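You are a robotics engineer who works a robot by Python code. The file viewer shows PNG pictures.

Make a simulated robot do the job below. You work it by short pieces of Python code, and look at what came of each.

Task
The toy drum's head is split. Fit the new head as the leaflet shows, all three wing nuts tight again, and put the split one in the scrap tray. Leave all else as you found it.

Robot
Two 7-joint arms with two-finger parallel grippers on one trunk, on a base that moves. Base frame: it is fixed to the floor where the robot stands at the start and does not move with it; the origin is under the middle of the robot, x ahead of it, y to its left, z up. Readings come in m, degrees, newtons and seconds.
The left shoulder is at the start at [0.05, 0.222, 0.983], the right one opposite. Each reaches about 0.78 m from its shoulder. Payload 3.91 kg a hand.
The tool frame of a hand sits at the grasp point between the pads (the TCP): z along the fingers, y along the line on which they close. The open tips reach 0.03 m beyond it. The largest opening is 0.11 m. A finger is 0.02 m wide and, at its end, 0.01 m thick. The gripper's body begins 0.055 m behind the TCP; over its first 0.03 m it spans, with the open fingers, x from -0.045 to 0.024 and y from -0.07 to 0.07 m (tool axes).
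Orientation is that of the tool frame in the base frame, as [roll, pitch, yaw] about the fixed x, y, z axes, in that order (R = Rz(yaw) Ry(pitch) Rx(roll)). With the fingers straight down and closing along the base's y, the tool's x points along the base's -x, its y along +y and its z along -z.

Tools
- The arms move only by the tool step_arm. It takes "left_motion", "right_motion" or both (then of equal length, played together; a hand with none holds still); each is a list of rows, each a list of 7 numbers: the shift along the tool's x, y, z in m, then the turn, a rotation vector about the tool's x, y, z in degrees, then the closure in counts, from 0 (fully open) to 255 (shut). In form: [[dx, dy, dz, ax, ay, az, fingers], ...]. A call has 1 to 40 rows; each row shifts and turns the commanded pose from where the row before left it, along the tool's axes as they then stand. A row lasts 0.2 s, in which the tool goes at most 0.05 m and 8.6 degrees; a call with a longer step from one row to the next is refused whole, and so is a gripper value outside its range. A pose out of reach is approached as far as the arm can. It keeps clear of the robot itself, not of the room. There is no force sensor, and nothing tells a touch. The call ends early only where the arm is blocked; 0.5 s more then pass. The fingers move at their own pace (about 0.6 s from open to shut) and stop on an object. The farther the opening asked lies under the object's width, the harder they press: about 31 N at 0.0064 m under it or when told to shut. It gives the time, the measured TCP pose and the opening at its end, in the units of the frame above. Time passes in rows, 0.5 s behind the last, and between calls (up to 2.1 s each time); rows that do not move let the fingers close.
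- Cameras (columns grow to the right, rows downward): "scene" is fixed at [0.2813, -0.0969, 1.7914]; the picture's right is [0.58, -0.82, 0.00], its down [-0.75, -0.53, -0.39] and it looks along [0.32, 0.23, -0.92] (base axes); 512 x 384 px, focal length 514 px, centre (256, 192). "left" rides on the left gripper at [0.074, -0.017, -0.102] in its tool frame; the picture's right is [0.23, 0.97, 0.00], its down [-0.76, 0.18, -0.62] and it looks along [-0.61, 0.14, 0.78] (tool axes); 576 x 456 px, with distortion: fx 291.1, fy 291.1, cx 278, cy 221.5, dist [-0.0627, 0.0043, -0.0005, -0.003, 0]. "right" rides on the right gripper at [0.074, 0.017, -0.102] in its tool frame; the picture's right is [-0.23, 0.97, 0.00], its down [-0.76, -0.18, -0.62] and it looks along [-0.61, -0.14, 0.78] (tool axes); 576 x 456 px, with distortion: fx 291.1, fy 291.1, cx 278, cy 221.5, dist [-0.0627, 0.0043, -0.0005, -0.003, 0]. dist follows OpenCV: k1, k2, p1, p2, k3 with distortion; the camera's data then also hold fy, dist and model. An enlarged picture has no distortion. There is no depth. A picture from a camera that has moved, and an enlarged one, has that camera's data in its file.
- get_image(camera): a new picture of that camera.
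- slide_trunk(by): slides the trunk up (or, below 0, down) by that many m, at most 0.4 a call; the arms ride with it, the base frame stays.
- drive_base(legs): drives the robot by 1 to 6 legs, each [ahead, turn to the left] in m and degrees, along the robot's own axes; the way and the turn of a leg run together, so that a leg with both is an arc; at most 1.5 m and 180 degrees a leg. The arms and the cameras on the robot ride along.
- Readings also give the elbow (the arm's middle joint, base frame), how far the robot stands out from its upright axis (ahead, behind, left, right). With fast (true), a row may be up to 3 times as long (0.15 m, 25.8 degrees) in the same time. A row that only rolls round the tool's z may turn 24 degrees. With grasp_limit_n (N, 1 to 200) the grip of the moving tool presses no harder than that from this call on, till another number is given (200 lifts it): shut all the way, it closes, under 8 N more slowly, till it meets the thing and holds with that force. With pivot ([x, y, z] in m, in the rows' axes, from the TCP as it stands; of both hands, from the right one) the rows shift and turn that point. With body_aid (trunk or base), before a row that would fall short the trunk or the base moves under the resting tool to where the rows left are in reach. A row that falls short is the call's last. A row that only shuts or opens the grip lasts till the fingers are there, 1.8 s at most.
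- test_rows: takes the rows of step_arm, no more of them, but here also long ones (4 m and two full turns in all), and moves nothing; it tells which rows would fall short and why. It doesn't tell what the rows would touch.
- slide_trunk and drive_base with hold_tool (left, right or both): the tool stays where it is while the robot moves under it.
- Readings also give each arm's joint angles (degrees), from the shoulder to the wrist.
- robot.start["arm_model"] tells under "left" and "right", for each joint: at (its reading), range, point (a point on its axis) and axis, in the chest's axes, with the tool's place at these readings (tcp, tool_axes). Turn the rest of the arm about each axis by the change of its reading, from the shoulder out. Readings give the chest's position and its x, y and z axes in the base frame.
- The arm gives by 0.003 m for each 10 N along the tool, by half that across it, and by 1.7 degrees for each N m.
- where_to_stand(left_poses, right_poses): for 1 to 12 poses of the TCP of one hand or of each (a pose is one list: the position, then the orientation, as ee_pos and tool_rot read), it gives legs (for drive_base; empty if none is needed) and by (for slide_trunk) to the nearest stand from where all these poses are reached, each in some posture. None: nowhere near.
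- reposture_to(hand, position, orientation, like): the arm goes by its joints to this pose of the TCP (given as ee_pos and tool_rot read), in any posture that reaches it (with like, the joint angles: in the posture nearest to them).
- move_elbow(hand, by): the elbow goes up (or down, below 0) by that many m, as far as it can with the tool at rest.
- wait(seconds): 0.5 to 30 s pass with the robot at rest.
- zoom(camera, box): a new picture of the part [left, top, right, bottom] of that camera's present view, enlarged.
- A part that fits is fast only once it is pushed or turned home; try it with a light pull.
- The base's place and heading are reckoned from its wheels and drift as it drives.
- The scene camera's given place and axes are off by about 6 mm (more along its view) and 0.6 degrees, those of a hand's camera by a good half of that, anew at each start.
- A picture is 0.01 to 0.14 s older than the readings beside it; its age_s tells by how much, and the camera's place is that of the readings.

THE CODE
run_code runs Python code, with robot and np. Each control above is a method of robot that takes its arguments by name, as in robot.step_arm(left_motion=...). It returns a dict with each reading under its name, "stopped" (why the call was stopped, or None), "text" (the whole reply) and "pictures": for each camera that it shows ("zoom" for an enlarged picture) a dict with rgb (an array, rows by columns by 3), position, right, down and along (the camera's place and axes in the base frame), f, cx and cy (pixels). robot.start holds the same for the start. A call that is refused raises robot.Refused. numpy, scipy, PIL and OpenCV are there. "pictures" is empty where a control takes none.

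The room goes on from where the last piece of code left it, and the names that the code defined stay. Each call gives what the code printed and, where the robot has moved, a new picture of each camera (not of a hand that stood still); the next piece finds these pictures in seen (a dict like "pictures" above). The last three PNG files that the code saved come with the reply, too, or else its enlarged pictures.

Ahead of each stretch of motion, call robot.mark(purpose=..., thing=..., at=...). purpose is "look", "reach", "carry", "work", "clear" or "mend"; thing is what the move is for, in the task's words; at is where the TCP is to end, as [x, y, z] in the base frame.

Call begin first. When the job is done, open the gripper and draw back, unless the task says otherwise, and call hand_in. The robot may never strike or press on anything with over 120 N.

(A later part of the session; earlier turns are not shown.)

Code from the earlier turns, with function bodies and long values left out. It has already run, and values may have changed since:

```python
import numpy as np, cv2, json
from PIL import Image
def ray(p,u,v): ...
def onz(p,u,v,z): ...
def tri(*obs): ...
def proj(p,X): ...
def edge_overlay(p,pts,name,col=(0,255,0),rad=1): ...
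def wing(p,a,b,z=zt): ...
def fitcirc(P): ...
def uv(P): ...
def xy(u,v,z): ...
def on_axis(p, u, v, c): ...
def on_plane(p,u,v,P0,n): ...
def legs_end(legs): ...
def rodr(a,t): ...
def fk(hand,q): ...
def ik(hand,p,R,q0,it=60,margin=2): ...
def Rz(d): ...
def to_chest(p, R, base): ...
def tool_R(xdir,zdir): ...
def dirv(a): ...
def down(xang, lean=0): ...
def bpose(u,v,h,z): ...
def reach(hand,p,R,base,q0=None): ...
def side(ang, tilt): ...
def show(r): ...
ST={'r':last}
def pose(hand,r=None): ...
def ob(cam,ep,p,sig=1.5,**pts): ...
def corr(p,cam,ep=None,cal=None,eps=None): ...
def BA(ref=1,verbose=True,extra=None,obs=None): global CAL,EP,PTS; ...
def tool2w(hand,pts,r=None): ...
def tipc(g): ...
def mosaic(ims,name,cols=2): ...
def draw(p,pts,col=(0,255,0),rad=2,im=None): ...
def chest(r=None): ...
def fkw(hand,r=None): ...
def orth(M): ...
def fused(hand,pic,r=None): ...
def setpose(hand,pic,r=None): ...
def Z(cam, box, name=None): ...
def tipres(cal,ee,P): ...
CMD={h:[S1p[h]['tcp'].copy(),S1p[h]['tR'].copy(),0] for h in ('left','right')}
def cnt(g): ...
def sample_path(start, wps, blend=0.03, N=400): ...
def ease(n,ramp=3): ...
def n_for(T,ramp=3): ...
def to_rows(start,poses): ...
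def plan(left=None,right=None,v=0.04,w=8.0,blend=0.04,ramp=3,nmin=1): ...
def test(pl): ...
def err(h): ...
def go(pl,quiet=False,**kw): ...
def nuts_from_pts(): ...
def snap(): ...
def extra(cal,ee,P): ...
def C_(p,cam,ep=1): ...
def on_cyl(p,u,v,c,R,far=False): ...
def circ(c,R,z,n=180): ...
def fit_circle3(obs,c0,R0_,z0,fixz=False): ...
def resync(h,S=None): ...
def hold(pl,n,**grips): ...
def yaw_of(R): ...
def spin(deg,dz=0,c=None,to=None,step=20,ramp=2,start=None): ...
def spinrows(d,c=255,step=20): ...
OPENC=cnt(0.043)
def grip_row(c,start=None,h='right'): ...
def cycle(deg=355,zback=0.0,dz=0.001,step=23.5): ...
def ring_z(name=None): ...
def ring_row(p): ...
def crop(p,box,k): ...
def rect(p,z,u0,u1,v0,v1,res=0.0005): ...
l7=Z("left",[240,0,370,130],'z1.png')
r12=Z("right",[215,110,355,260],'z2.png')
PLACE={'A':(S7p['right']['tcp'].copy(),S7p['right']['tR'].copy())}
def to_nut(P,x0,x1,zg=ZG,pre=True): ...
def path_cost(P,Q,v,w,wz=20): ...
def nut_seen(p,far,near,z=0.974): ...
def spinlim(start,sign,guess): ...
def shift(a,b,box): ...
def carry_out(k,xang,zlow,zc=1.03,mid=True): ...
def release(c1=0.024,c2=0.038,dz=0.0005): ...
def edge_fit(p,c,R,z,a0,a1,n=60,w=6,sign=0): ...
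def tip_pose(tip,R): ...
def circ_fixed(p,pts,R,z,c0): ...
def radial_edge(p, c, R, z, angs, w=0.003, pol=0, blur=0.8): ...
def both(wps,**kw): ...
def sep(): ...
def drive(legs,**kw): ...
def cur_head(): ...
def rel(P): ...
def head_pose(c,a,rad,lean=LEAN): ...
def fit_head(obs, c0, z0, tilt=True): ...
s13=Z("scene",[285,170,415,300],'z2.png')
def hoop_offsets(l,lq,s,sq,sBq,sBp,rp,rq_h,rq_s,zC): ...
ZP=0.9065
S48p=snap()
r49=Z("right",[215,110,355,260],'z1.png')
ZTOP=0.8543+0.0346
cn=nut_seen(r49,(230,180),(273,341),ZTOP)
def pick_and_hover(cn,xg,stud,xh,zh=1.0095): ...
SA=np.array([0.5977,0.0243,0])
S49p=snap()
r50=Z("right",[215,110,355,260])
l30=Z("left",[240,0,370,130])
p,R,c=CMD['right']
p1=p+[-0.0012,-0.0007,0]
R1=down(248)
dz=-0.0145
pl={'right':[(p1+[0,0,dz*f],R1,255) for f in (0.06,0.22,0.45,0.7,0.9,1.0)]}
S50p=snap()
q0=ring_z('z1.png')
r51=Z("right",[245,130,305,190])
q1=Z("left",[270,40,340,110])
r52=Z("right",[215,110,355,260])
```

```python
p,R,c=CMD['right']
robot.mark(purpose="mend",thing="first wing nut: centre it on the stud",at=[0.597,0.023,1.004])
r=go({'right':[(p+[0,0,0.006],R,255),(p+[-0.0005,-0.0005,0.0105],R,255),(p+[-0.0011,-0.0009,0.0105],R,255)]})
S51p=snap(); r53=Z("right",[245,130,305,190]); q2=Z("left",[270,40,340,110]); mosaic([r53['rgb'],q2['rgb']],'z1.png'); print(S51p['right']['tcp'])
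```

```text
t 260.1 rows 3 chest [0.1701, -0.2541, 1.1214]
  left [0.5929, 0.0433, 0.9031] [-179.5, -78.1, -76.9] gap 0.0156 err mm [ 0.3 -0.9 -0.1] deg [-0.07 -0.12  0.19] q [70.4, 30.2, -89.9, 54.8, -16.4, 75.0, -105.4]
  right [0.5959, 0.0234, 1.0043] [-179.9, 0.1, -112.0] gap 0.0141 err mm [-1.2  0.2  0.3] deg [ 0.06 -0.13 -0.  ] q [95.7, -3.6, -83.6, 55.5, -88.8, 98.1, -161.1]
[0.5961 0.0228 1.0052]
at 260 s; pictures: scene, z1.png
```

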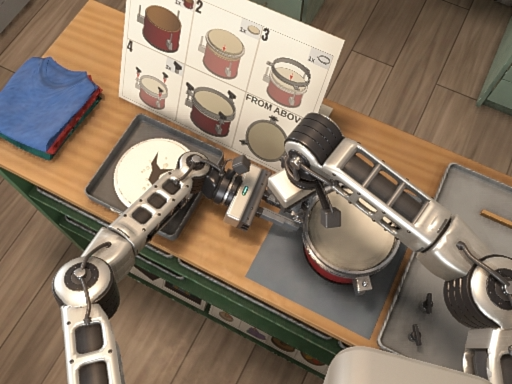

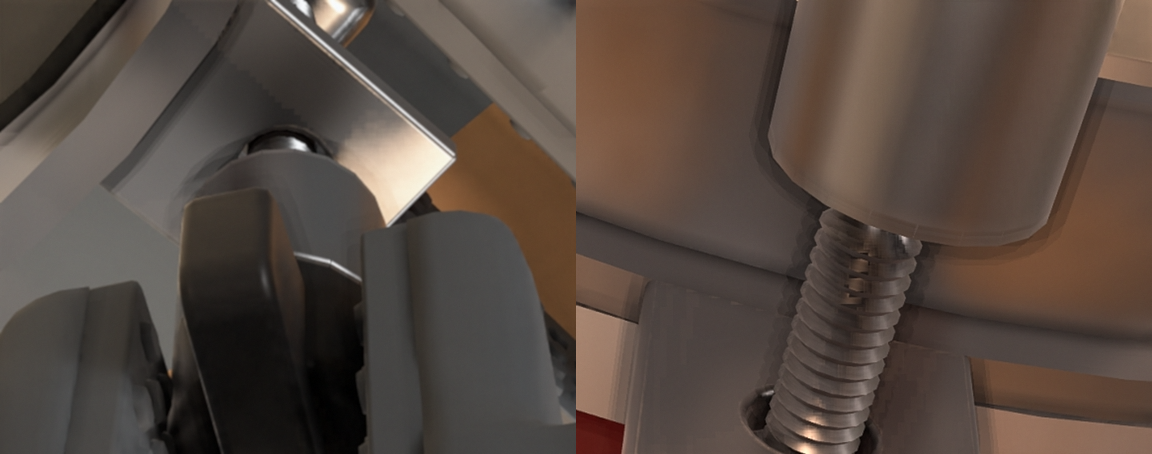

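```python
a51=corr(r51,'right'); a53=corr(r53,'right'); q2c=corr(q2,'left')
zb=S51p['right']['tcp'][2]-0.0516
def lat(p,u,v,ref):
    # signed horizontal distance of the ray from ref, and the lateral direction
    o,d=ray(p,u,v); h=d[:2]/np.linalg.norm(d[:2]); n=np.array([-h[1],h[0]]); return (o[:2]-np.array(ref[:2]))@n, n
ref=np.array([0.597,0.024])
# left view
sl=[lat(q2c,*q,ref)[0] for q in [(224,296),(329,309),(200,390),(300,405)]]; bl_=[lat(q2c,*q,ref)[0] for q in [(195,130),(474,205),(215,40),(518,80)]]; nL=lat(q2c,300,250,ref)[1]
print('stud',np.array(sl)*1000,'barrel',np.array(bl_)*1000,nL)
oL=np.mean(bl_)-np.mean(sl)
# right view
st51=np.mean([lat(a51,*q,ref)[0] for q in [(257,135),(325,140)]]); e51=onz(a51,468,137,0.9395); e53=onz(a53,456,156,0.9395); nR=lat(a53,290,170,ref)[1]
st53=st51+(e53-e51)[:2]@nR
cb,res=circ_fixed(a53,[(203,186),(222,169),(250,156),(290,151),(325,156),(355,174),(375,195),(384,218)],0.008,zb,ref); print('barrel',cb,res,'ear shift',e53-e51)
oR=(cb-ref)@nR-st53; print(oL,oR,nR)
o=np.linalg.solve(np.array([nL,nR]),[oL,oR]); print('nut - stud',o*1000)
sb_,res=circ_fixed(a51,[(258,130),(268,117),(290,112),(312,117),(324,130)],0.003,0.937,ref); print('stud by arc',sb_+(e53-e51)[:2],(cb-sb_-(e53-e51)[:2])*1000)
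```

```text
stud [ 4.0195 -1.85    3.9622 -1.9113] barrel [ 7.745  -7.5185  7.808  -7.4682] [0.9961 0.0877]
barrel [0.5966 0.0235] [ 0.   0.  -0.1 -0.1  0.1  0.   0.1 -0.1] ear shift [0.0002 0.     0.    ]
-0.0009135563561652729 0.00041755888190106845 [-0.8072  0.5903]
nut - stud [-0.8741 -0.488 ]
stud by arc [0.5976 0.0241] [-0.9619 -0.6035]
at 260 s; pictures: none, as the robot has not moved
```

```python
def left_off(q,show_=False):
    # lateral offset of barrel against stud from silhouettes picked by hand elsewhere
    pass
p,R,c=CMD['right']; p1=p+[0.0008,0.0005,0]
r=go({'right':[(p1,R,255),(p1,R,255)]+[(p1+[0,0,-0.001*k],R,255) for k in (1,2,3,4)]})
S52p=snap(); r54=Z("right",[245,130,305,190]); q3=Z("left",[270,40,340,110]); mosaic([r54['rgb'],q3['rgb']],'z1.png'); print(S52p['right']['tcp'])
```

```text
t 261.6 rows 6 chest [0.1701, -0.2541, 1.1215]
  left [0.5929, 0.0433, 0.9031] [-179.5, -78.1, -76.9] gap 0.0156 err mm [ 0.3 -0.9 -0.1] deg [-0.07 -0.12  0.19] q [70.4, 30.2, -89.9, 54.8, -16.4, 75.0, -105.4]
  right [0.5971, 0.0241, 0.9998] [-179.9, 0.1, -112.0] gap 0.0141 err mm [-0.8  0.4 -0.2] deg [ 0.06 -0.13 -0.  ] q [95.3, -3.7, -83.9, 55.4, -89.0, 97.7, -161.2]
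[0.5972 0.023  1.0003]
at 262 s; pictures: scene, right, z1.png
```

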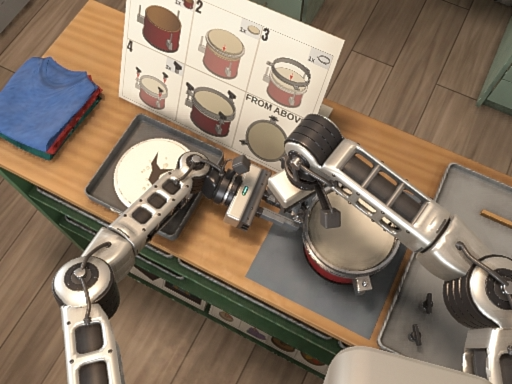

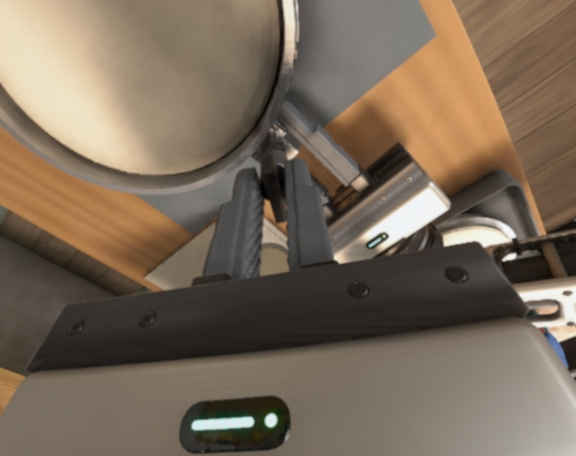

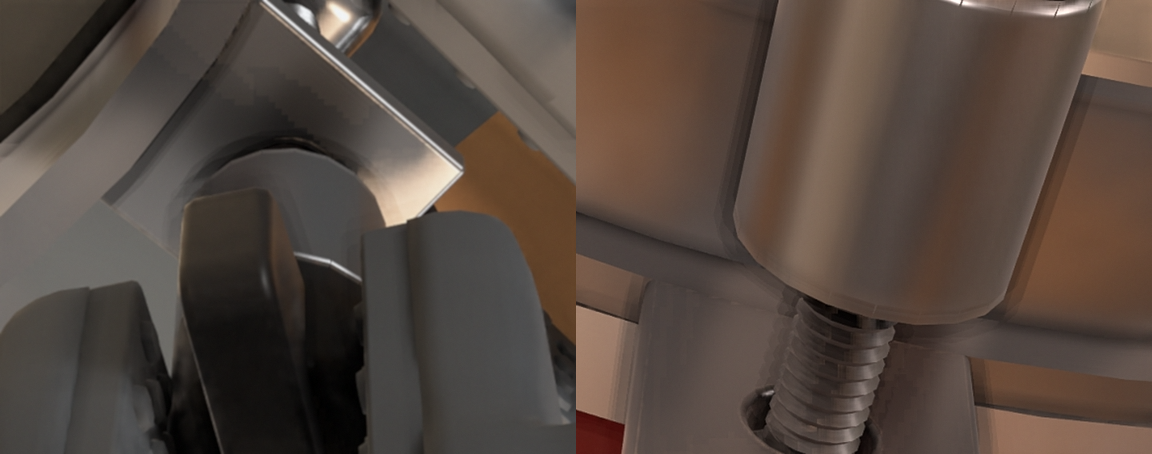

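```python
p,R,c=CMD['right']
robot.mark(purpose="work",thing="first wing nut: screw it down",at=[0.5976,0.0241,0.9915])
r=go({'right':[(p+[0,0,dz],R,255) for dz in (-0.002,-0.0045,-0.0065)]})
qs=[ring_z()]; print(ring_row(qs[-1]))
d1=spinlim(None,-1,358)-3; print(d1)
p,R,c=CMD['right']
# the nut sits 0.7 mm off the hand's axis: turn about the stud
ecc=np.array([0.0004,0.0006,0]); n=n_for(d1/22,3); s,_=ease(n,3)
r=go({'right':[(p+ecc-Rz(-d1*f)@ecc+[0,0,-0.001*f],Rz(-d1*f)@R,255) for f in s]})
AX=(p+ecc).copy()
qs.append(ring_z()); print(ring_row(qs[-1])); r55=Z("right",[215,110,355,260]); mosaic([qs[0]['rgb'],qs[1]['rgb'],r55['rgb']],'z1.png',3)
```

```text
t 262.6 rows 3 chest [0.1701, -0.2542, 1.1215]
  left [0.5931, 0.0435, 0.9031] [-179.5, -78.1, -77.0] gap 0.0156 err mm [ 0.5 -0.7 -0.1] deg [-0.07 -0.12  0.09] q [70.4, 30.1, -89.9, 54.6, -16.4, 75.1, -105.5]
  right [0.5982, 0.0246, 0.9941] [180.0, -0.1, -112.1] gap 0.0141 err mm [0.3 0.9 0.6] deg [-0.09  0.04 -0.1 ] q [94.7, -3.7, -84.2, 55.4, -89.2, 97.3, -161.3]
187.0
351
t 268.2 rows 19 chest [0.1712, -0.2555, 1.1209]
  left [0.593, 0.0435, 0.9032] [-179.8, -77.9, -76.9] gap 0.0156 err mm [ 0.4 -0.7 -0. ] deg [ 0.11 -0.02 -0.1 ] q [70.7, 30.4, -90.0, 55.2, -16.5, 74.8, -105.1]
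  right [0.5978, 0.0246, 0.9947] [179.8, 0.1, -103.0] gap 0.0141 err mm [-0.2  0.9  2.2] deg [0.14 0.17 0.  ] q [122.9, -15.8, -142.7, 55.4, -24.1, 71.0, 172.3]
204.0
at 268 s; pictures: scene, right, z1.png
```

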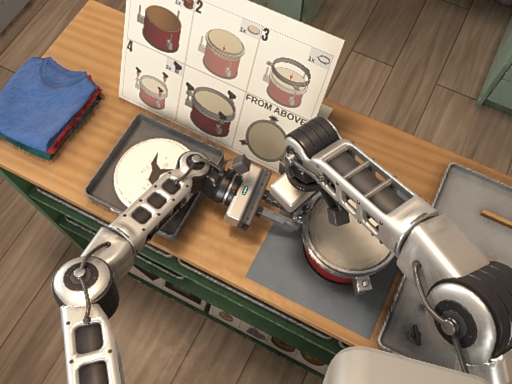

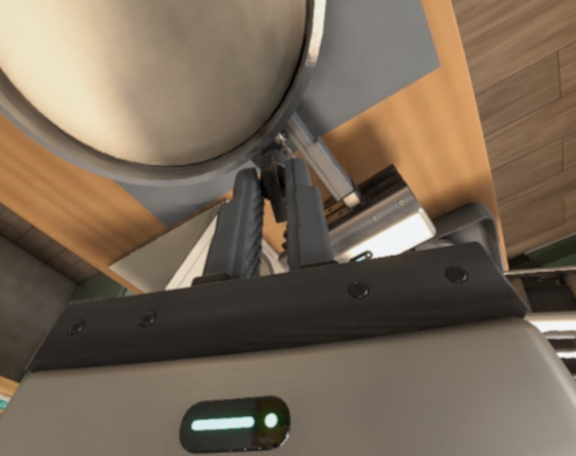

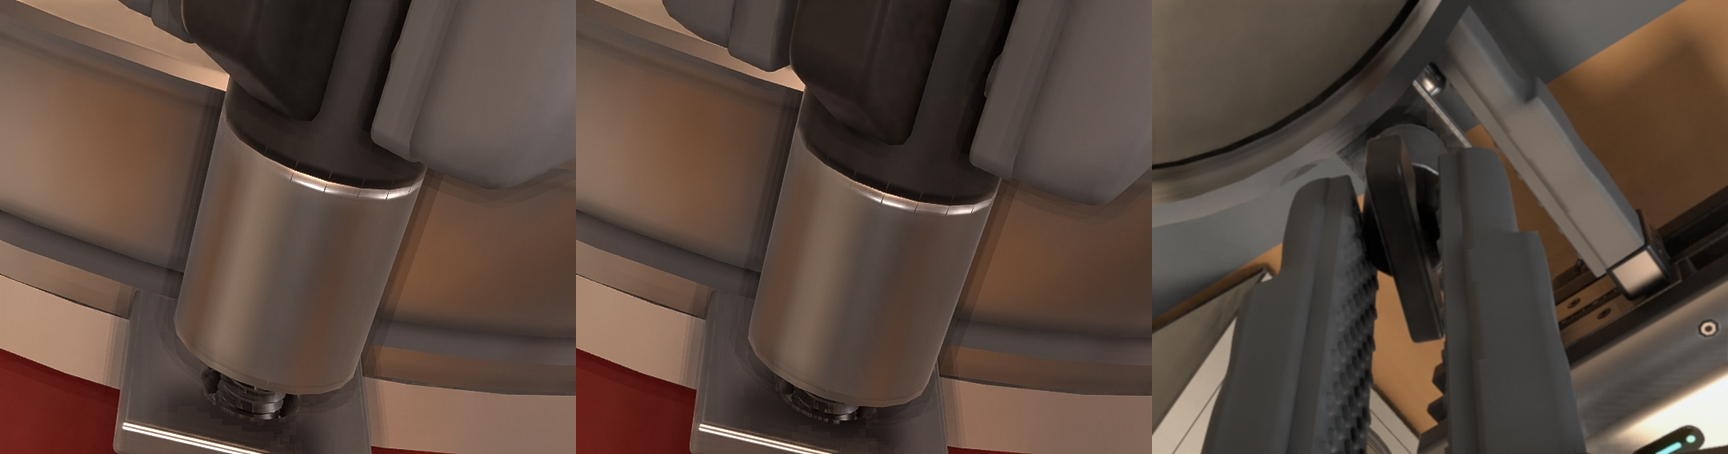

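```python
def cycle_cw(back,fwd,axis,z0,dz,step=23.5,fstep=None):
    p,R,c=CMD['right']
    a=grip_row(OPENC); a+=spin(back,dz=z0-p[2],to=axis,start=a[-1],step=step,ramp=2); a+=grip_row(255,a[-1]); a+=spin(-fwd,dz=dz,start=a[-1],step=fstep or step,ramp=2)
    return {'right':a}
for k in range(2):
    r=go(cycle_cw(351,351,AX,0.9942-0.001*k,-0.001),quiet=True)
    qs.append(ring_z()); print(k,ring_row(qs[-1]),'err',err('right')[0].round(1),err('right')[1].round(1),'gap',r['right_finger_gap'],r['stopped'],'left',err('left')[0].round(1))
    if r['stopped']: break
r56=Z("right",[215,110,355,260]); mosaic([qs[-2]['rgb'],qs[-1]['rgb'],r56['rgb']],'z1.png',3)
```

```text
0 217.0 err [-0.3  0.6  1.8] [ 0.1  0.2 -0.4] gap 0.0142 None left [ 0.4 -0.6 -0.1]
1 231.0 err [-0.  -1.2  0. ] [ 0.2  0.1 -0.4] gap 0.0141 None left [ 0.5 -0.6 -0.1]
at 285 s; pictures: scene, z1.png
```

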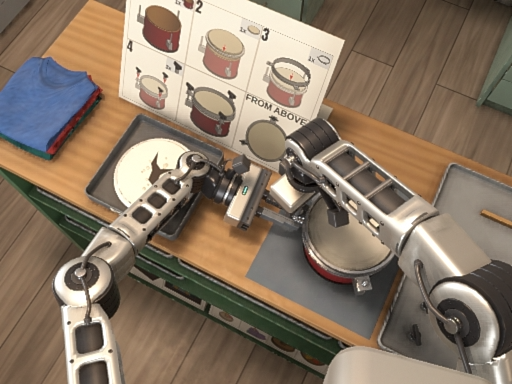

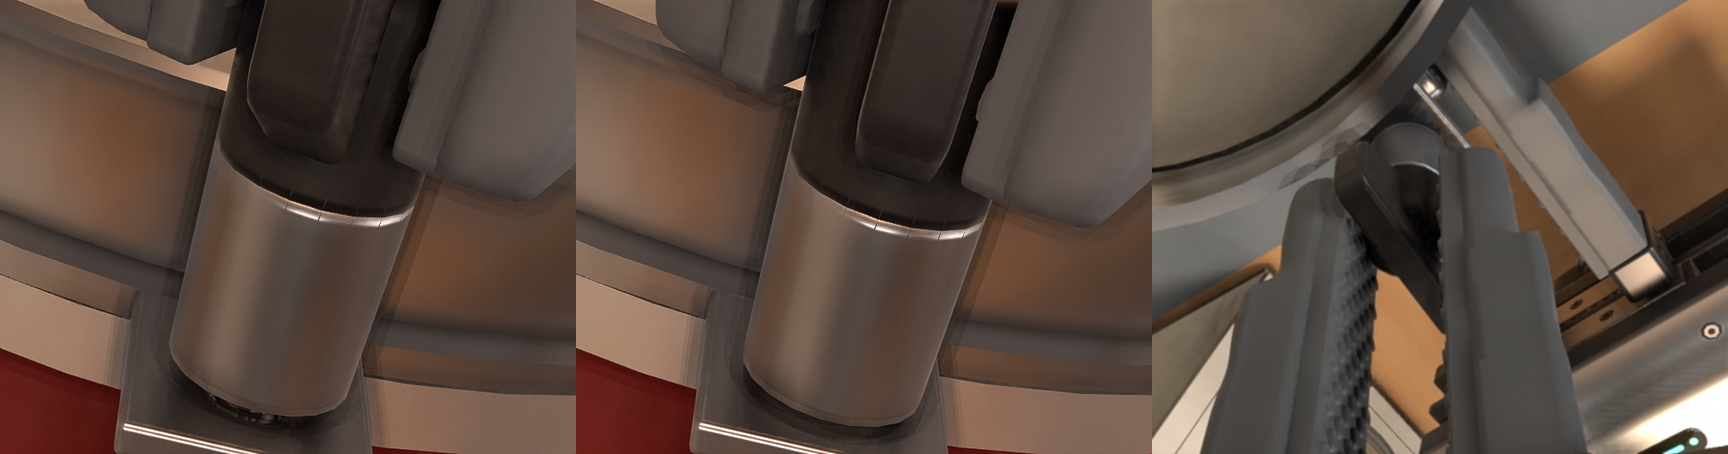

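```python
def wing_abs(p,far,near,z):
    q=corr(p,'right'); a=onz(q,*far,z); b=onz(q,*near,z); return np.degrees(np.arctan2(*(a-b)[1::-1]))
def status(tag=''):
    r=ST['r']; e=err('right'); print(tag,'cmd yaw',round(yaw_of(CMD['right'][1]),1),'yaw lag',e[1][2].round(2),'err',e[0].round(1),'gap',r['right_finger_gap'],'left',err('left')[0].round(1),err('left')[1].round(2))
r=go(cycle_cw(351,235,AX,0.9924,-0.0007),quiet=True); status()
qs.append(ring_z()); print(ring_row(qs[-1])); r57=Z("right",[215,110,355,260]); mosaic([qs[-1]['rgb'],r57['rgb']],'z1.png',2)
```

```text
cmd yaw 13.0 yaw lag -0.0 err [-0.   0.4  0. ] gap 0.0143 left [ 0.6 -0.6 -0.2] [-0.07 -0.12 -0.01]
240.0
at 293 s; pictures: scene, right, z1.png
```

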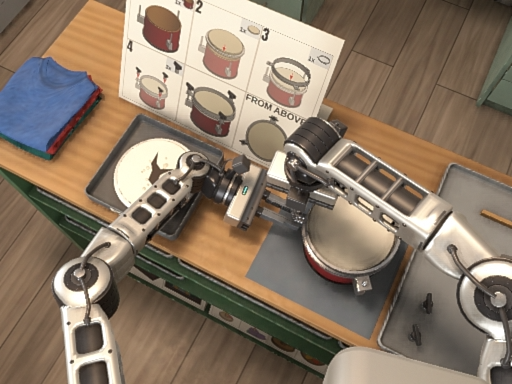

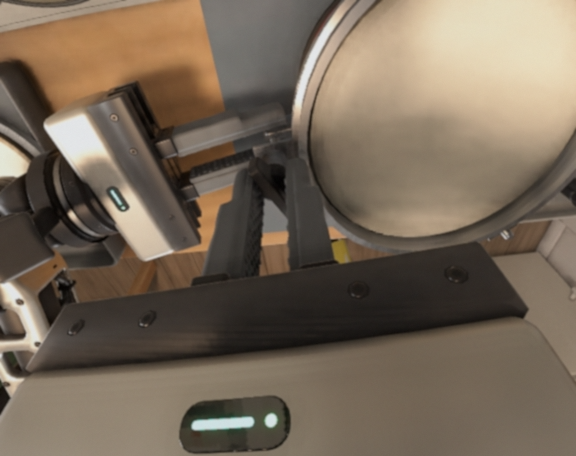

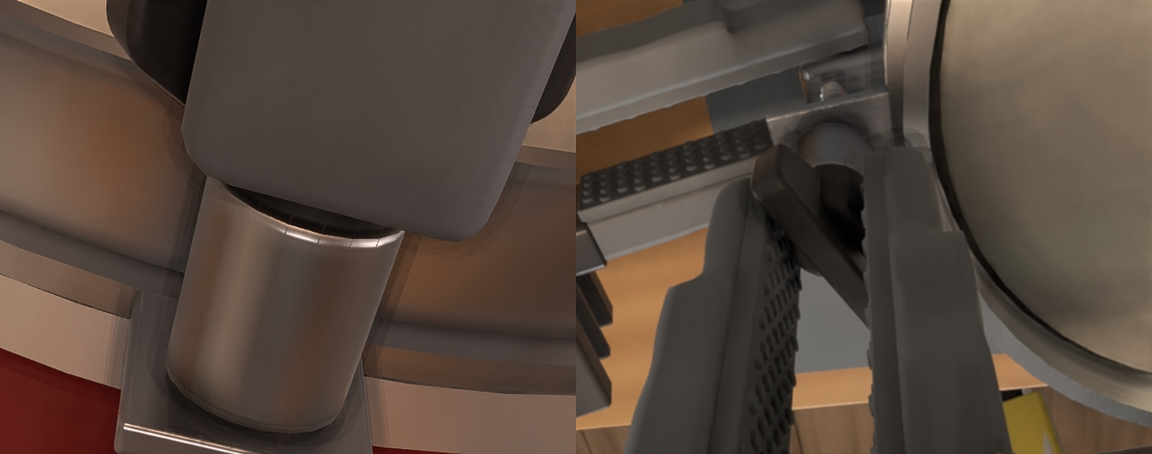

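```python
def tighten(maxdeg,step=12,lagmax=0.75,gapmax=0.0155):
    done=0
    while done<maxdeg:
        p,R,c=CMD['right']; r=go({'right':[(p+[0,0,-0.001*step/360],Rz(-step)@R,255)]},quiet=True); done+=step; status(done)
        if r['stopped'] or err('right')[1][2]>lagmax or r['right_finger_gap']>gapmax: return True
    return False
print(tighten(48))
qs.append(ring_z()); print(ring_row(qs[-1])); r58=Z("right",[215,110,355,260]); mosaic([qs[-1]['rgb'],r58['rgb']],'z1.png',2)
```

```text
12 cmd yaw 1.0 yaw lag -0.5 err [-0.   0.2 -0.1] gap 0.0143 left [ 0.6 -0.6 -0.2] [-0.27 -0.17 -0.01]
24 cmd yaw -11.0 yaw lag -0.1 err [-0.   0.2 -0. ] gap 0.0143 left [ 0.6 -0.6 -0.2] [-0.27 -0.17 -0.01]
36 cmd yaw -23.0 yaw lag 0.0 err [-0.   0.1  0. ] gap 0.0143 left [ 0.6 -0.6 -0.2] [-0.27 -0.17 -0.01]
48 cmd yaw -35.0 yaw lag -0.2 err [-0.  -0.1 -0.1] gap 0.0143 left [ 0.6 -0.6 -0.2] [-0.27 -0.17 -0.01]
False
241.0
at 295 s; pictures: scene, right, z1.png
```

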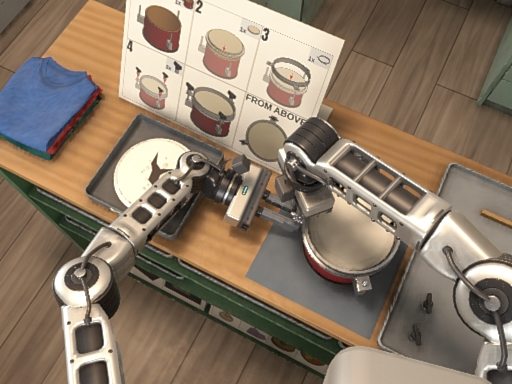

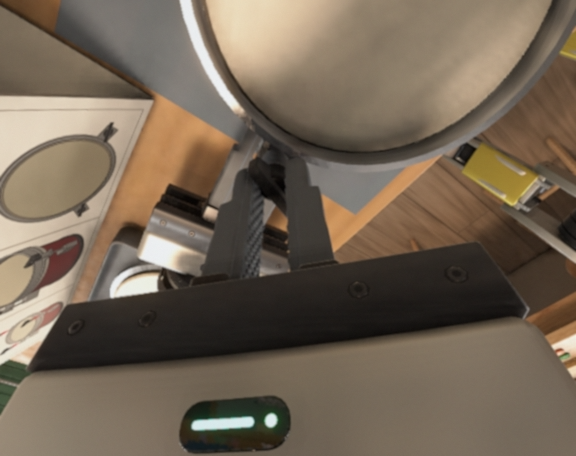

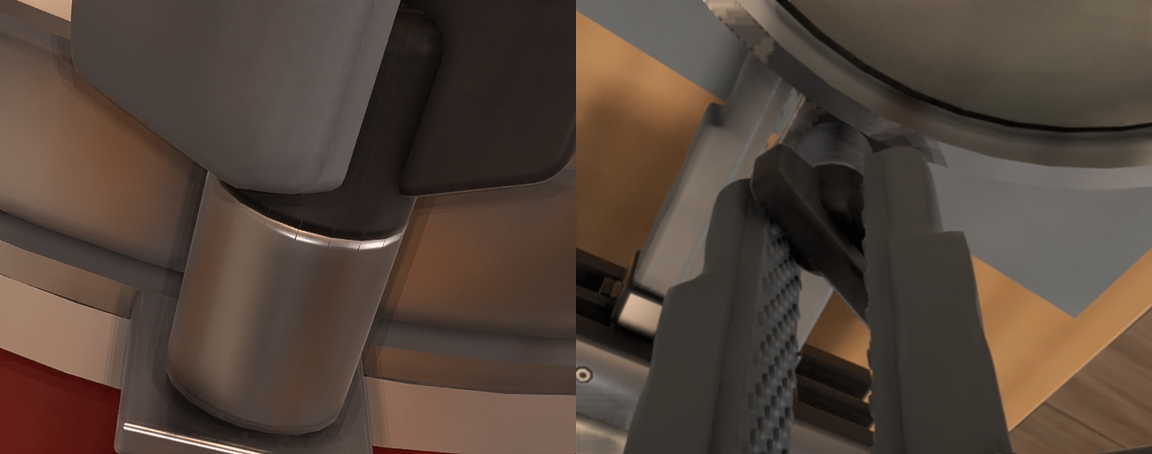

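```python
print(tighten(68,step=17))
qs.append(ring_z()); print(ring_row(qs[-1])); r59=Z("right",[215,110,355,260]); mosaic([qs[-1]['rgb'],r59['rgb']],'z1.png',2)
```

```text
17 cmd yaw -52.0 yaw lag -0.3 err [-0.1 -0.1 -0. ] gap 0.0143 left [ 0.6 -0.6 -0.2] [-0.27 -0.17 -0.01]
34 cmd yaw -69.0 yaw lag -0.0 err [-0.9  0.8  0.2] gap 0.0143 left [ 0.6 -0.6 -0.2] [-0.27 -0.17 -0.01]
51 cmd yaw -86.0 yaw lag -0.4 err [-1.   0.8  0.3] gap 0.0143 left [ 0.6 -0.6 -0.2] [-0.27 -0.17 -0.01]
68 cmd yaw -103.0 yaw lag -0.2 err [-1.   0.8  0.2] gap 0.0141 left [ 0.6 -0.6 -0.2] [-0.27 -0.17 -0.01]
False
245.0
at 298 s; pictures: scene, right, z1.png
```

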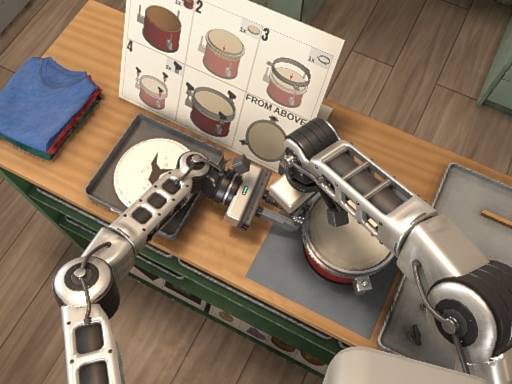

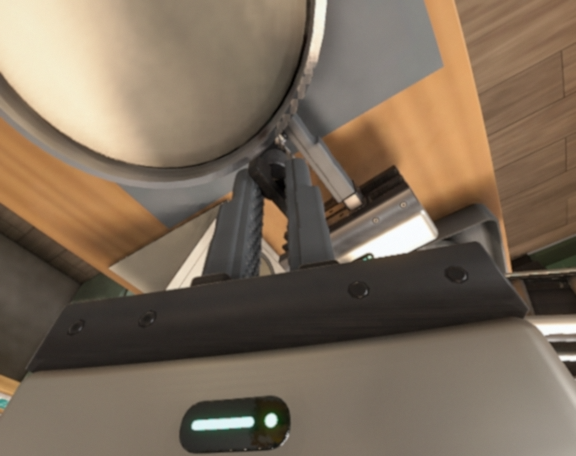

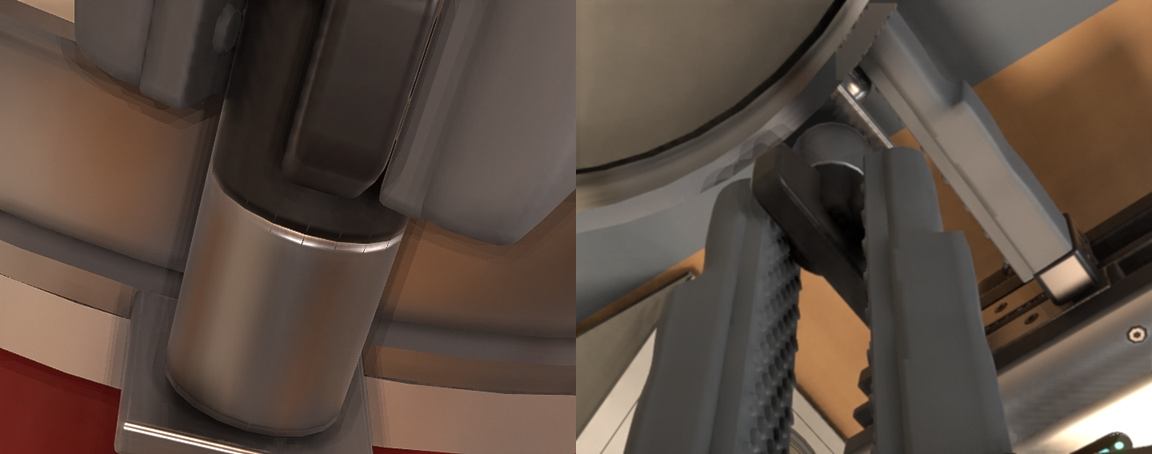

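```python
p,R,c=CMD['right']
a=grip_row(OPENC); a+=spin(184,dz=0.9915-p[2],to=AX,start=a[-1],step=23.5,ramp=2); a+=grip_row(255,a[-1])
r=go({'right':a},quiet=True); status('regrip')
print(tighten(105,step=15))
qs.append(ring_z()); print(ring_row(qs[-1])); r60=Z("right",[215,110,355,260]); mosaic([qs[-1]['rgb'],r60['rgb']],'z1.png',2)
```

```text
regrip cmd yaw 81.0 yaw lag 0.0 err [-1.1  0.5  0.6] gap 0.014 left [ 0.6 -0.6 -0.2] [-0.27 -0.17 -0.01]
15 cmd yaw 66.0 yaw lag -0.1 err [-1.2  0.6  0.5] gap 0.0138 left [ 0.6 -0.6 -0.2] [-0.27 -0.17 -0.01]
30 cmd yaw 51.0 yaw lag 0.5 err [-1.2  0.7  0.6] gap 0.0138 left [ 0.6 -0.6 -0.2] [-0.27 -0.17 -0.01]
45 cmd yaw 36.0 yaw lag 1.5 err [-0.5  0.8  0.5] gap 0.0148 left [ 1.7  0.7 -0.7] [-0.26 -0.19 -0.41]
True
245.0
at 303 s; pictures: scene, right, z1.png
```

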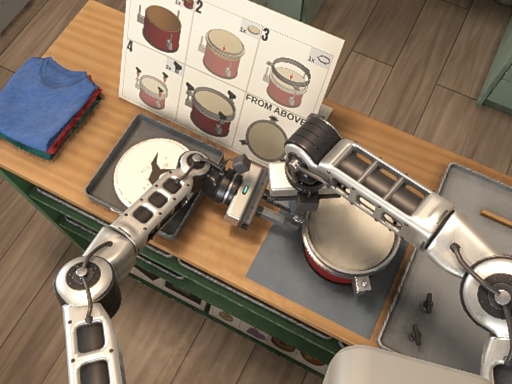

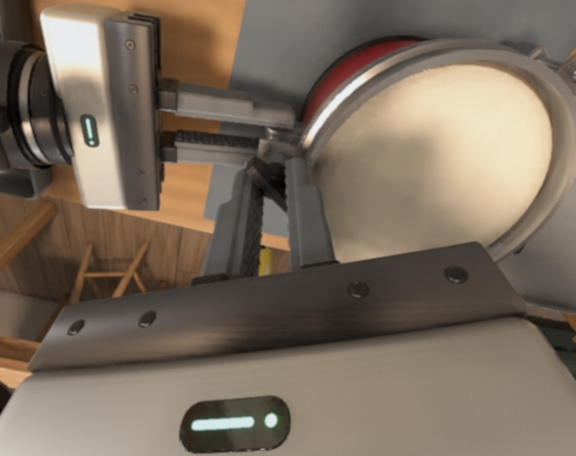

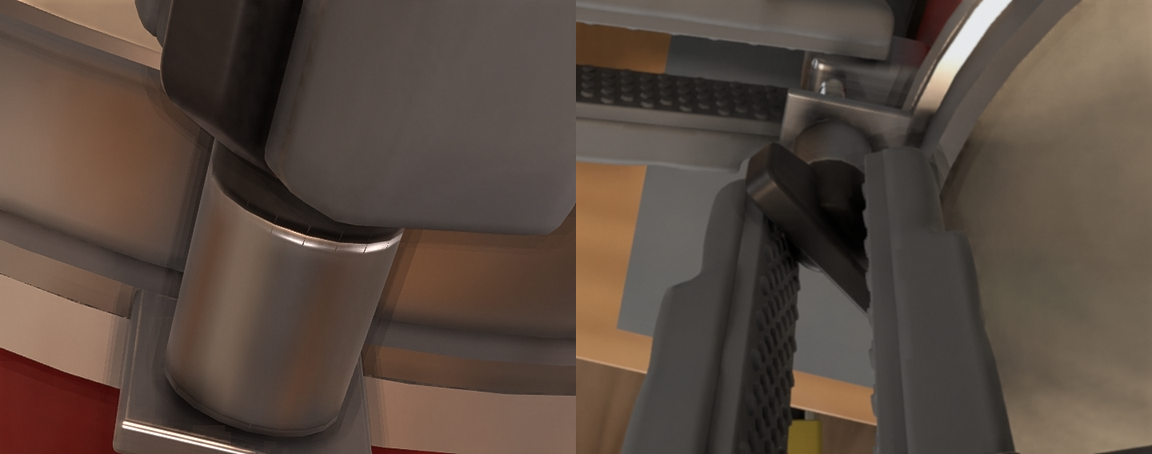

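```python
def wing_edge(p,pts,z=0.974):
    q=corr(p,'right'); P=np.array([onz(q,*a,z) for a in pts]); d=P[0]-P[-1]; return np.degrees(np.arctan2(d[1],d[0]))
print(wing_edge(r60,[(186,187),(290,305)]),wing_edge(r59,[(189,187),(287,315)]),wing_edge(r57,[(189,187),(287,315)]))
qa=Z("left",[255,0,355,100])
tighten(4,step=4)
qb=Z("left",[255,0,355,100]); r61=Z("right",[215,110,355,260]); mosaic([qa['rgb'],qb['rgb'],r60['rgb'],r61['rgb']],'z1.png',2)
```

```text
60.432352401460435 -84.34881798221696 31.951587622644855
4 cmd yaw 32.0 yaw lag 2.0 err [-0.5  0.4  0.5] gap 0.0159 left [ 1.9  0.6 -0.7] [-0.16 -0.18 -0.62]
at 303 s; pictures: scene, right, z1.png
```

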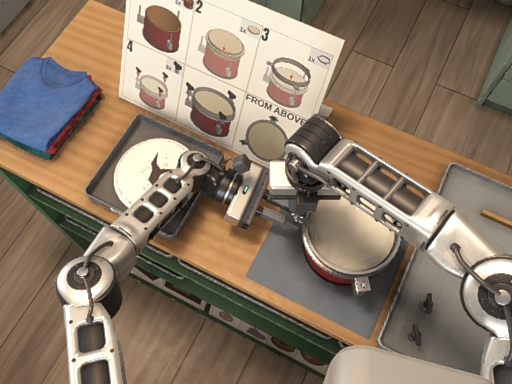

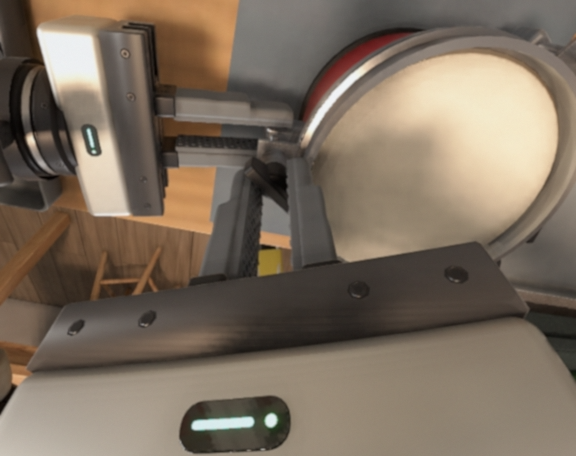

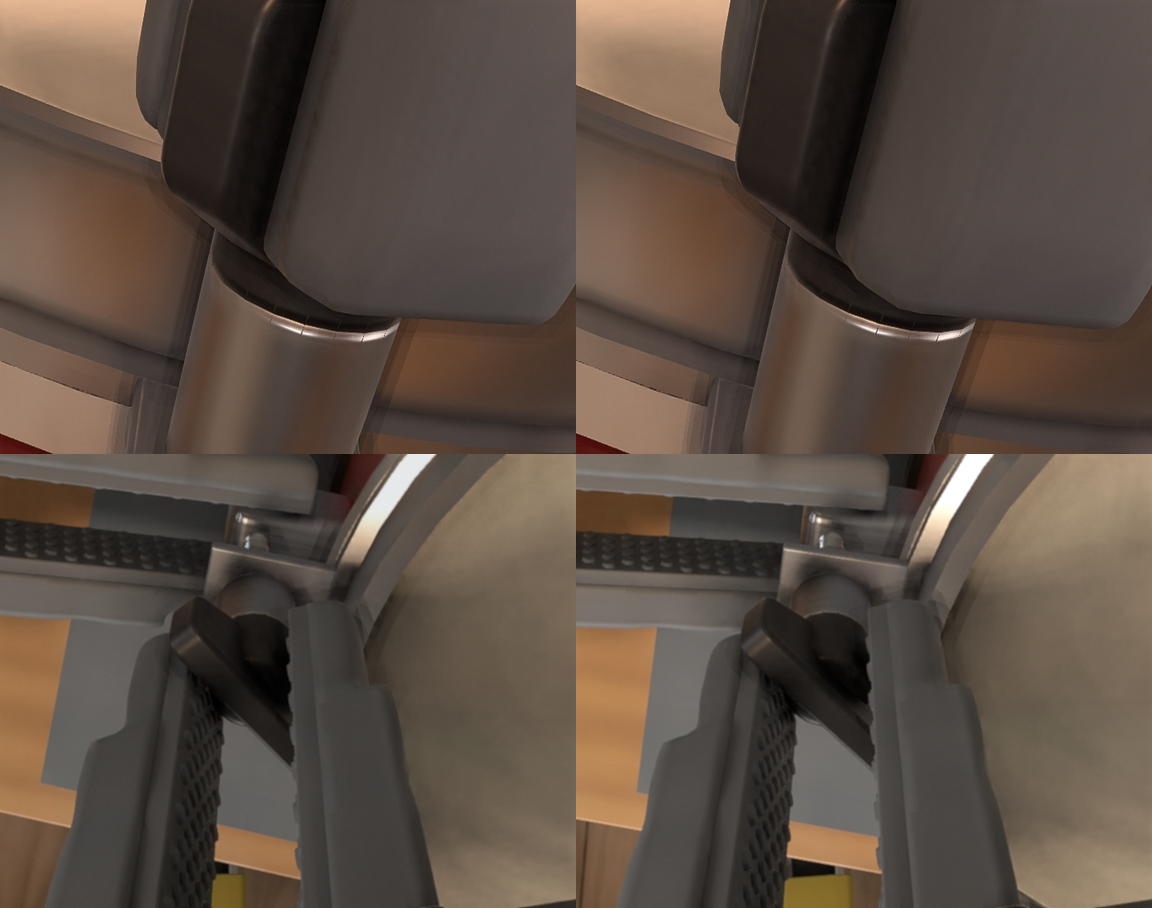

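```python
def leave_and_fetch(k,xg):
    p,R,c=CMD['right']; x0=yaw_of(R)
    robot.mark(purpose="clear",thing="wing nut, now tight",at=(p+[0,0,0.02]).round(3).tolist())
    R2=Rz(6)@R
    go({'right':[(p,R2,cnt(0.022)),(p+[0,0,0.004],Rz(6)@R2,cnt(0.04))]},quiet=True)
    p,R,c=CMD['right']; x0=yaw_of(R)
    while x0<xg-330: x0+=360
    p0=np.r_[p[:2],0]; P=np.r_[PLACE[k][0][:2],0]; o=cnt(0.034); f=lambda s:down(x0+(xg-x0)*s)
    pl=plan(right=[(p+[0,0,0.025],R,c),(p0+0.3*(P-p0)+[0,0,1.025],f(0.35),o),(p0+0.92*(P-p0)+[0,0,1.0],f(0.8),o),(P+[0,0,0.95],f(1),o),(P+[0,0,ZP],f(1),o)],w=8.4,ramp=4,blend=0.03)
    t=test(pl); print(x0,len(pl['right']),t); assert 'every row' in t
    robot.mark(purpose="reach",thing="next wing nut",at=(P+[0,0,ZP]).round(3).tolist())
    return go(pl)
r=leave_and_fetch('C',206)
S53p=snap(); r62=Z("right",[215,110,355,260],'z1.png'); l31=Z("left",[130,0,450,200],'z2.png'); s22=Z("scene",[285,170,415,300],'z3.png')
```

```text
44.000000000000014 25 every row is in reach
t 310.9 rows 25 chest [0.1714, -0.2539, 1.1216]
  left [0.5938, 0.0448, 0.9024] [-179.2, -78.3, -77.9] gap 0.0157 err mm [ 1.2  0.6 -0.8] deg [-0.26 -0.23 -0.52] q [70.5, 29.8, -89.8, 54.1, -16.3, 75.8, -105.6]
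  right [0.6001, -0.2522, 0.9056] [179.8, 0.2, -154.0] gap 0.0341 err mm [-1.7 -1.2 -0.9] deg [ 0.27 -0.09  0.  ] q [99.9, 51.8, -106.9, 118.4, -89.0, 78.9, -113.2]
at 311 s; pictures: scene, right, z1.png, z2.png, z3.png
```

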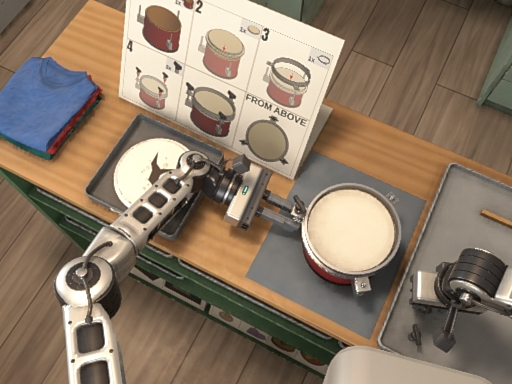

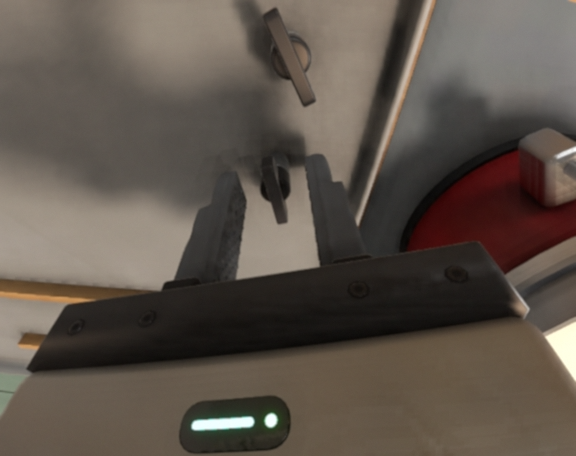

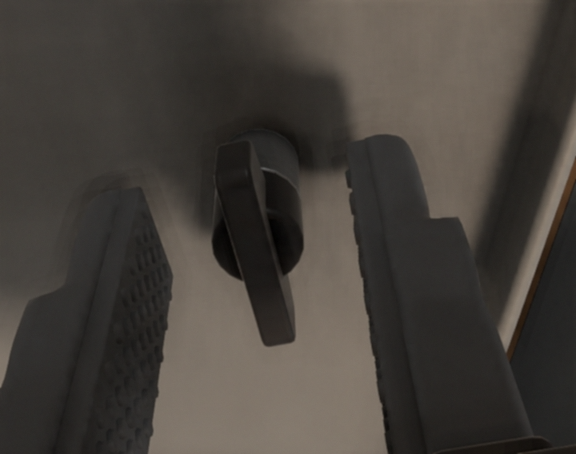

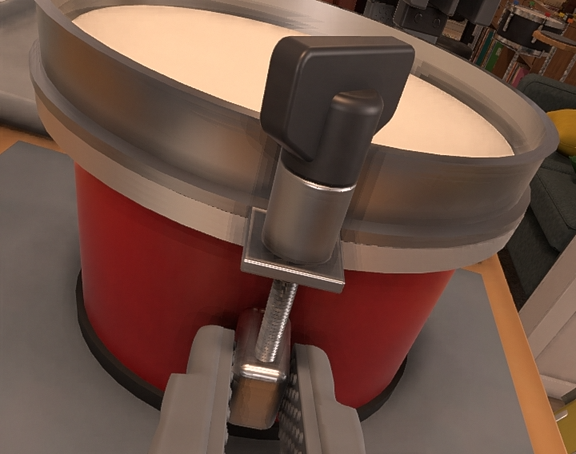

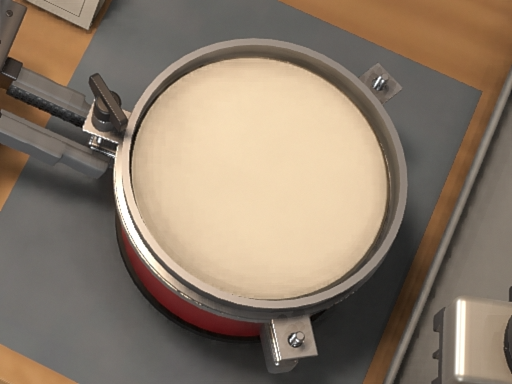

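```python
s22c=corr(s22,'scene'); s13c=corr(s13,'scene')
dB=onz(s22c,298,336,0.9527)-onz(s13c,304,333,0.9527); dC=onz(s22c,382,80,0.9527)-onz(s13c,383,73,0.9527); print(dB,dC)
SCn=np.array([0.7143,-0.0998,0])+dC; SBn=np.array([0.5508,-0.1392,0])+dB; print(SCn,SBn)
cn=nut_seen(r62,(233,183),(279,344),ZTOP); resync('right',S53p)
r=pick_and_hover(cn+[-0.0003,0,0],206,SCn,236)
S54p=snap(); r63=Z("right",[245,125,305,185],'z1.png'); s23=Z("scene",[365,165,425,225],'z2.png'); r64=Z("right",[215,110,355,260],'z3.png')
```

```text
[-0.0034  0.0019 -0.    ] [-0.0044 -0.0017  0.    ]
[ 0.7099 -0.1015  0.    ] [ 0.5474 -0.1373 -0.    ]
wing [ 0.6025 -0.2513  0.8889] 0.0328 -154.1 tcp [ 0.6001 -0.2524  0.9058] off mm [2.3367 1.1418]
gap 0.0142
14 every row is in reach
t 314.9 rows 14 chest [0.1702, -0.2553, 1.1226]
  left [0.5926, 0.0439, 0.9032] [-179.2, -78.3, -77.7] gap 0.0157 err mm [ 0.  -0.3 -0. ] deg [-0.26 -0.23 -0.32] q [70.4, 29.8, -89.9, 54.1, -16.4, 75.7, -105.7]
  right [0.7105, -0.101, 1.0092] [179.8, -0.5, -123.9] gap 0.0142 err mm [ 0.6  0.5 -0.3] deg [-0.3   0.45  0.1 ] q [102.5, 18.3, -97.2, 62.9, -77.7, 92.9, -164.7]
at 315 s; pictures: scene, right, z1.png, z2.png, z3.png
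```

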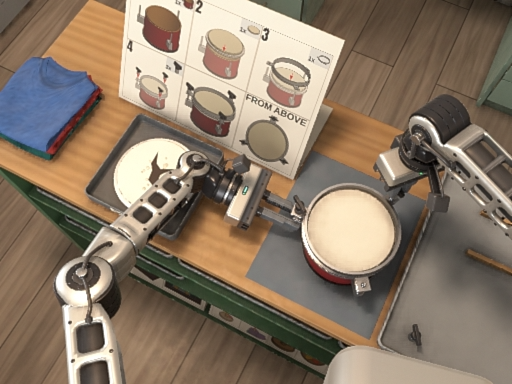

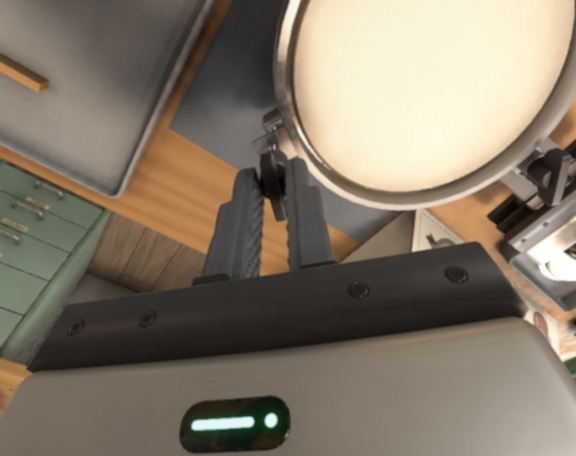

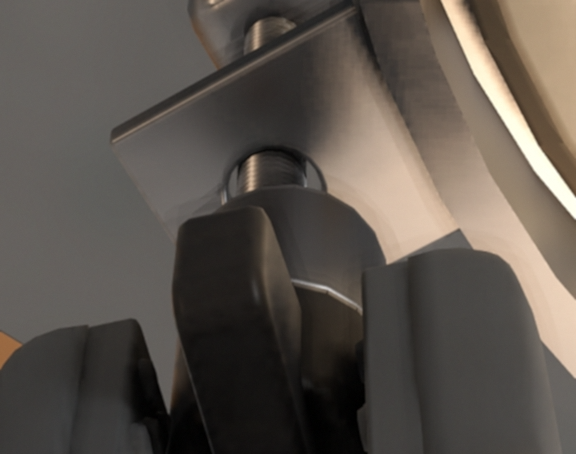

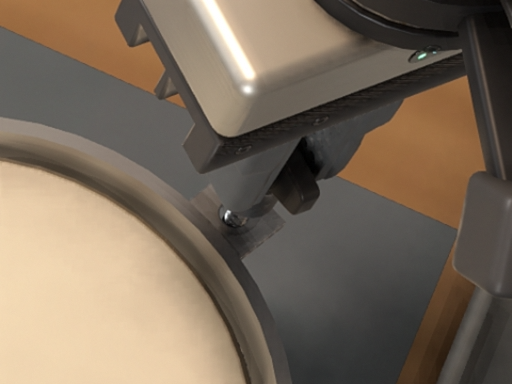

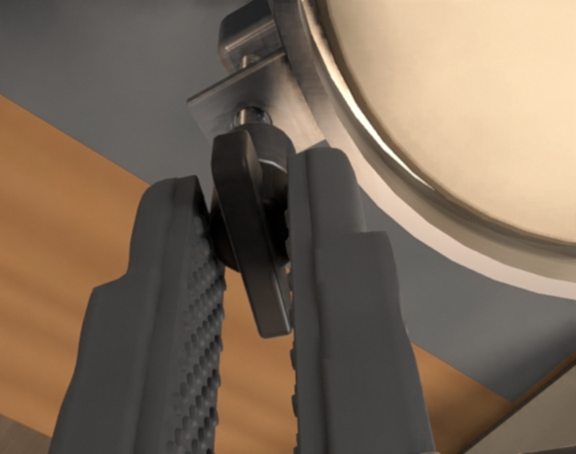

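```python
def nut_offset(p,barrel,studarc,ref,hole=None,base=None):
    q=corr(p,'right'); zb=p['tcp'][2]-0.0516
    cb,r1_=circ_fixed(q,barrel,0.008,zb,ref); sb,r2_=circ_fixed(q,studarc,0.003,0.937,ref)
    print('barrel',cb,r1_,'stud',sb,r2_,'tcp',p['tcp'],'nut-stud mm',(cb-sb)*1000)
    if hole: print('hole',circ_fixed(q,hole,0.0043,0.9395,ref))
    if base: print('base',circ_fixed(q,base,0.003,0.9075,ref))
    return cb,sb
cb,sb=nut_offset(r63,[(225,207),(245,193),(285,185),(320,191),(355,212),(378,240),(385,262)],[(240,172),(251,157),(272,151),(293,155),(305,171)],SCn,
   hole=[(221,195),(232,164),(272,146),(310,158),(327,188)],base=[(246,36),(253,23),(270,17),(288,20),(294,27)])
im=draw(corr(s23,'scene'),circ(cb,0.008,r63['tcp'][2]-0.0516,24),(0,255,0),1); im=draw(corr(s23,'scene'),circ(sb,0.003,0.9395,12),(255,0,0),1,im)
Image.fromarray(cv2.resize(im[150:270,180:340],None,fx=5,fy=5,interpolation=cv2.INTER_CUBIC)).save('z1.png')
```

```text
barrel [ 0.7104 -0.1009] [-0.2  0.   0.1  0.1 -0.  -0.  -0.1] stud [ 0.7119 -0.101 ] [-0.   0.  -0.1  0.1 -0. ] tcp [ 0.7102 -0.1012  1.0091] nut-stud mm [-1.5655  0.1021]
hole (array([ 0.7117, -0.1011]), array([ 0.2,  0.1, -0.1,  0.1,  0.2]))
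base (array([ 0.7118, -0.1014]), array([-0.1,  0.1,  0. ,  0.1, -0.1]))
at 315 s; pictures: z1.png
```

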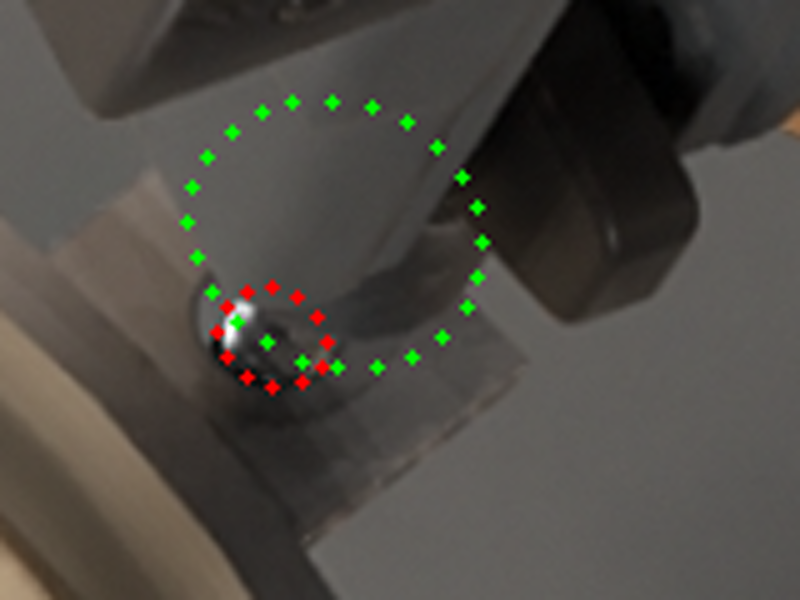

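```python
def start_nut(off,z_now):
    p,R,c=CMD['right']; p1=p+np.r_[off,0]; dz=1.0005-z_now
    fr=(0.12,0.25,0.36,0.48,0.61,0.74,0.87,1.0)
    return go({'right':[(p1+[0,0,dz*f],R,255) for f in fr]})
robot.mark(purpose="work",thing="second wing nut: start it on the stud and screw it down",at=[0.712,-0.101,0.992])
r=start_nut([0.0015,-0.00015],1.0091)
S55p=snap(); r65=Z("right",[245,125,305,185],'z1.png'); print(S55p['right']['tcp'])
```

```text
t 316.8 rows 8 chest [0.1703, -0.2553, 1.1225]
  left [0.5926, 0.0439, 0.9032] [-179.3, -78.3, -77.6] gap 0.0157 err mm [ 0.  -0.3 -0. ] deg [-0.26 -0.21 -0.31] q [70.4, 29.8, -89.9, 54.1, -16.4, 75.7, -105.7]
  right [0.7113, -0.1005, 1.0001] [179.8, -0.5, -123.9] gap 0.0142 err mm [-0.1  1.1 -0.8] deg [-0.3   0.45  0.1 ] q [101.6, 18.4, -97.5, 63.1, -78.2, 92.0, -164.7]
[ 0.7119 -0.1002  0.9996]
at 317 s; pictures: scene, right, z1.png
```

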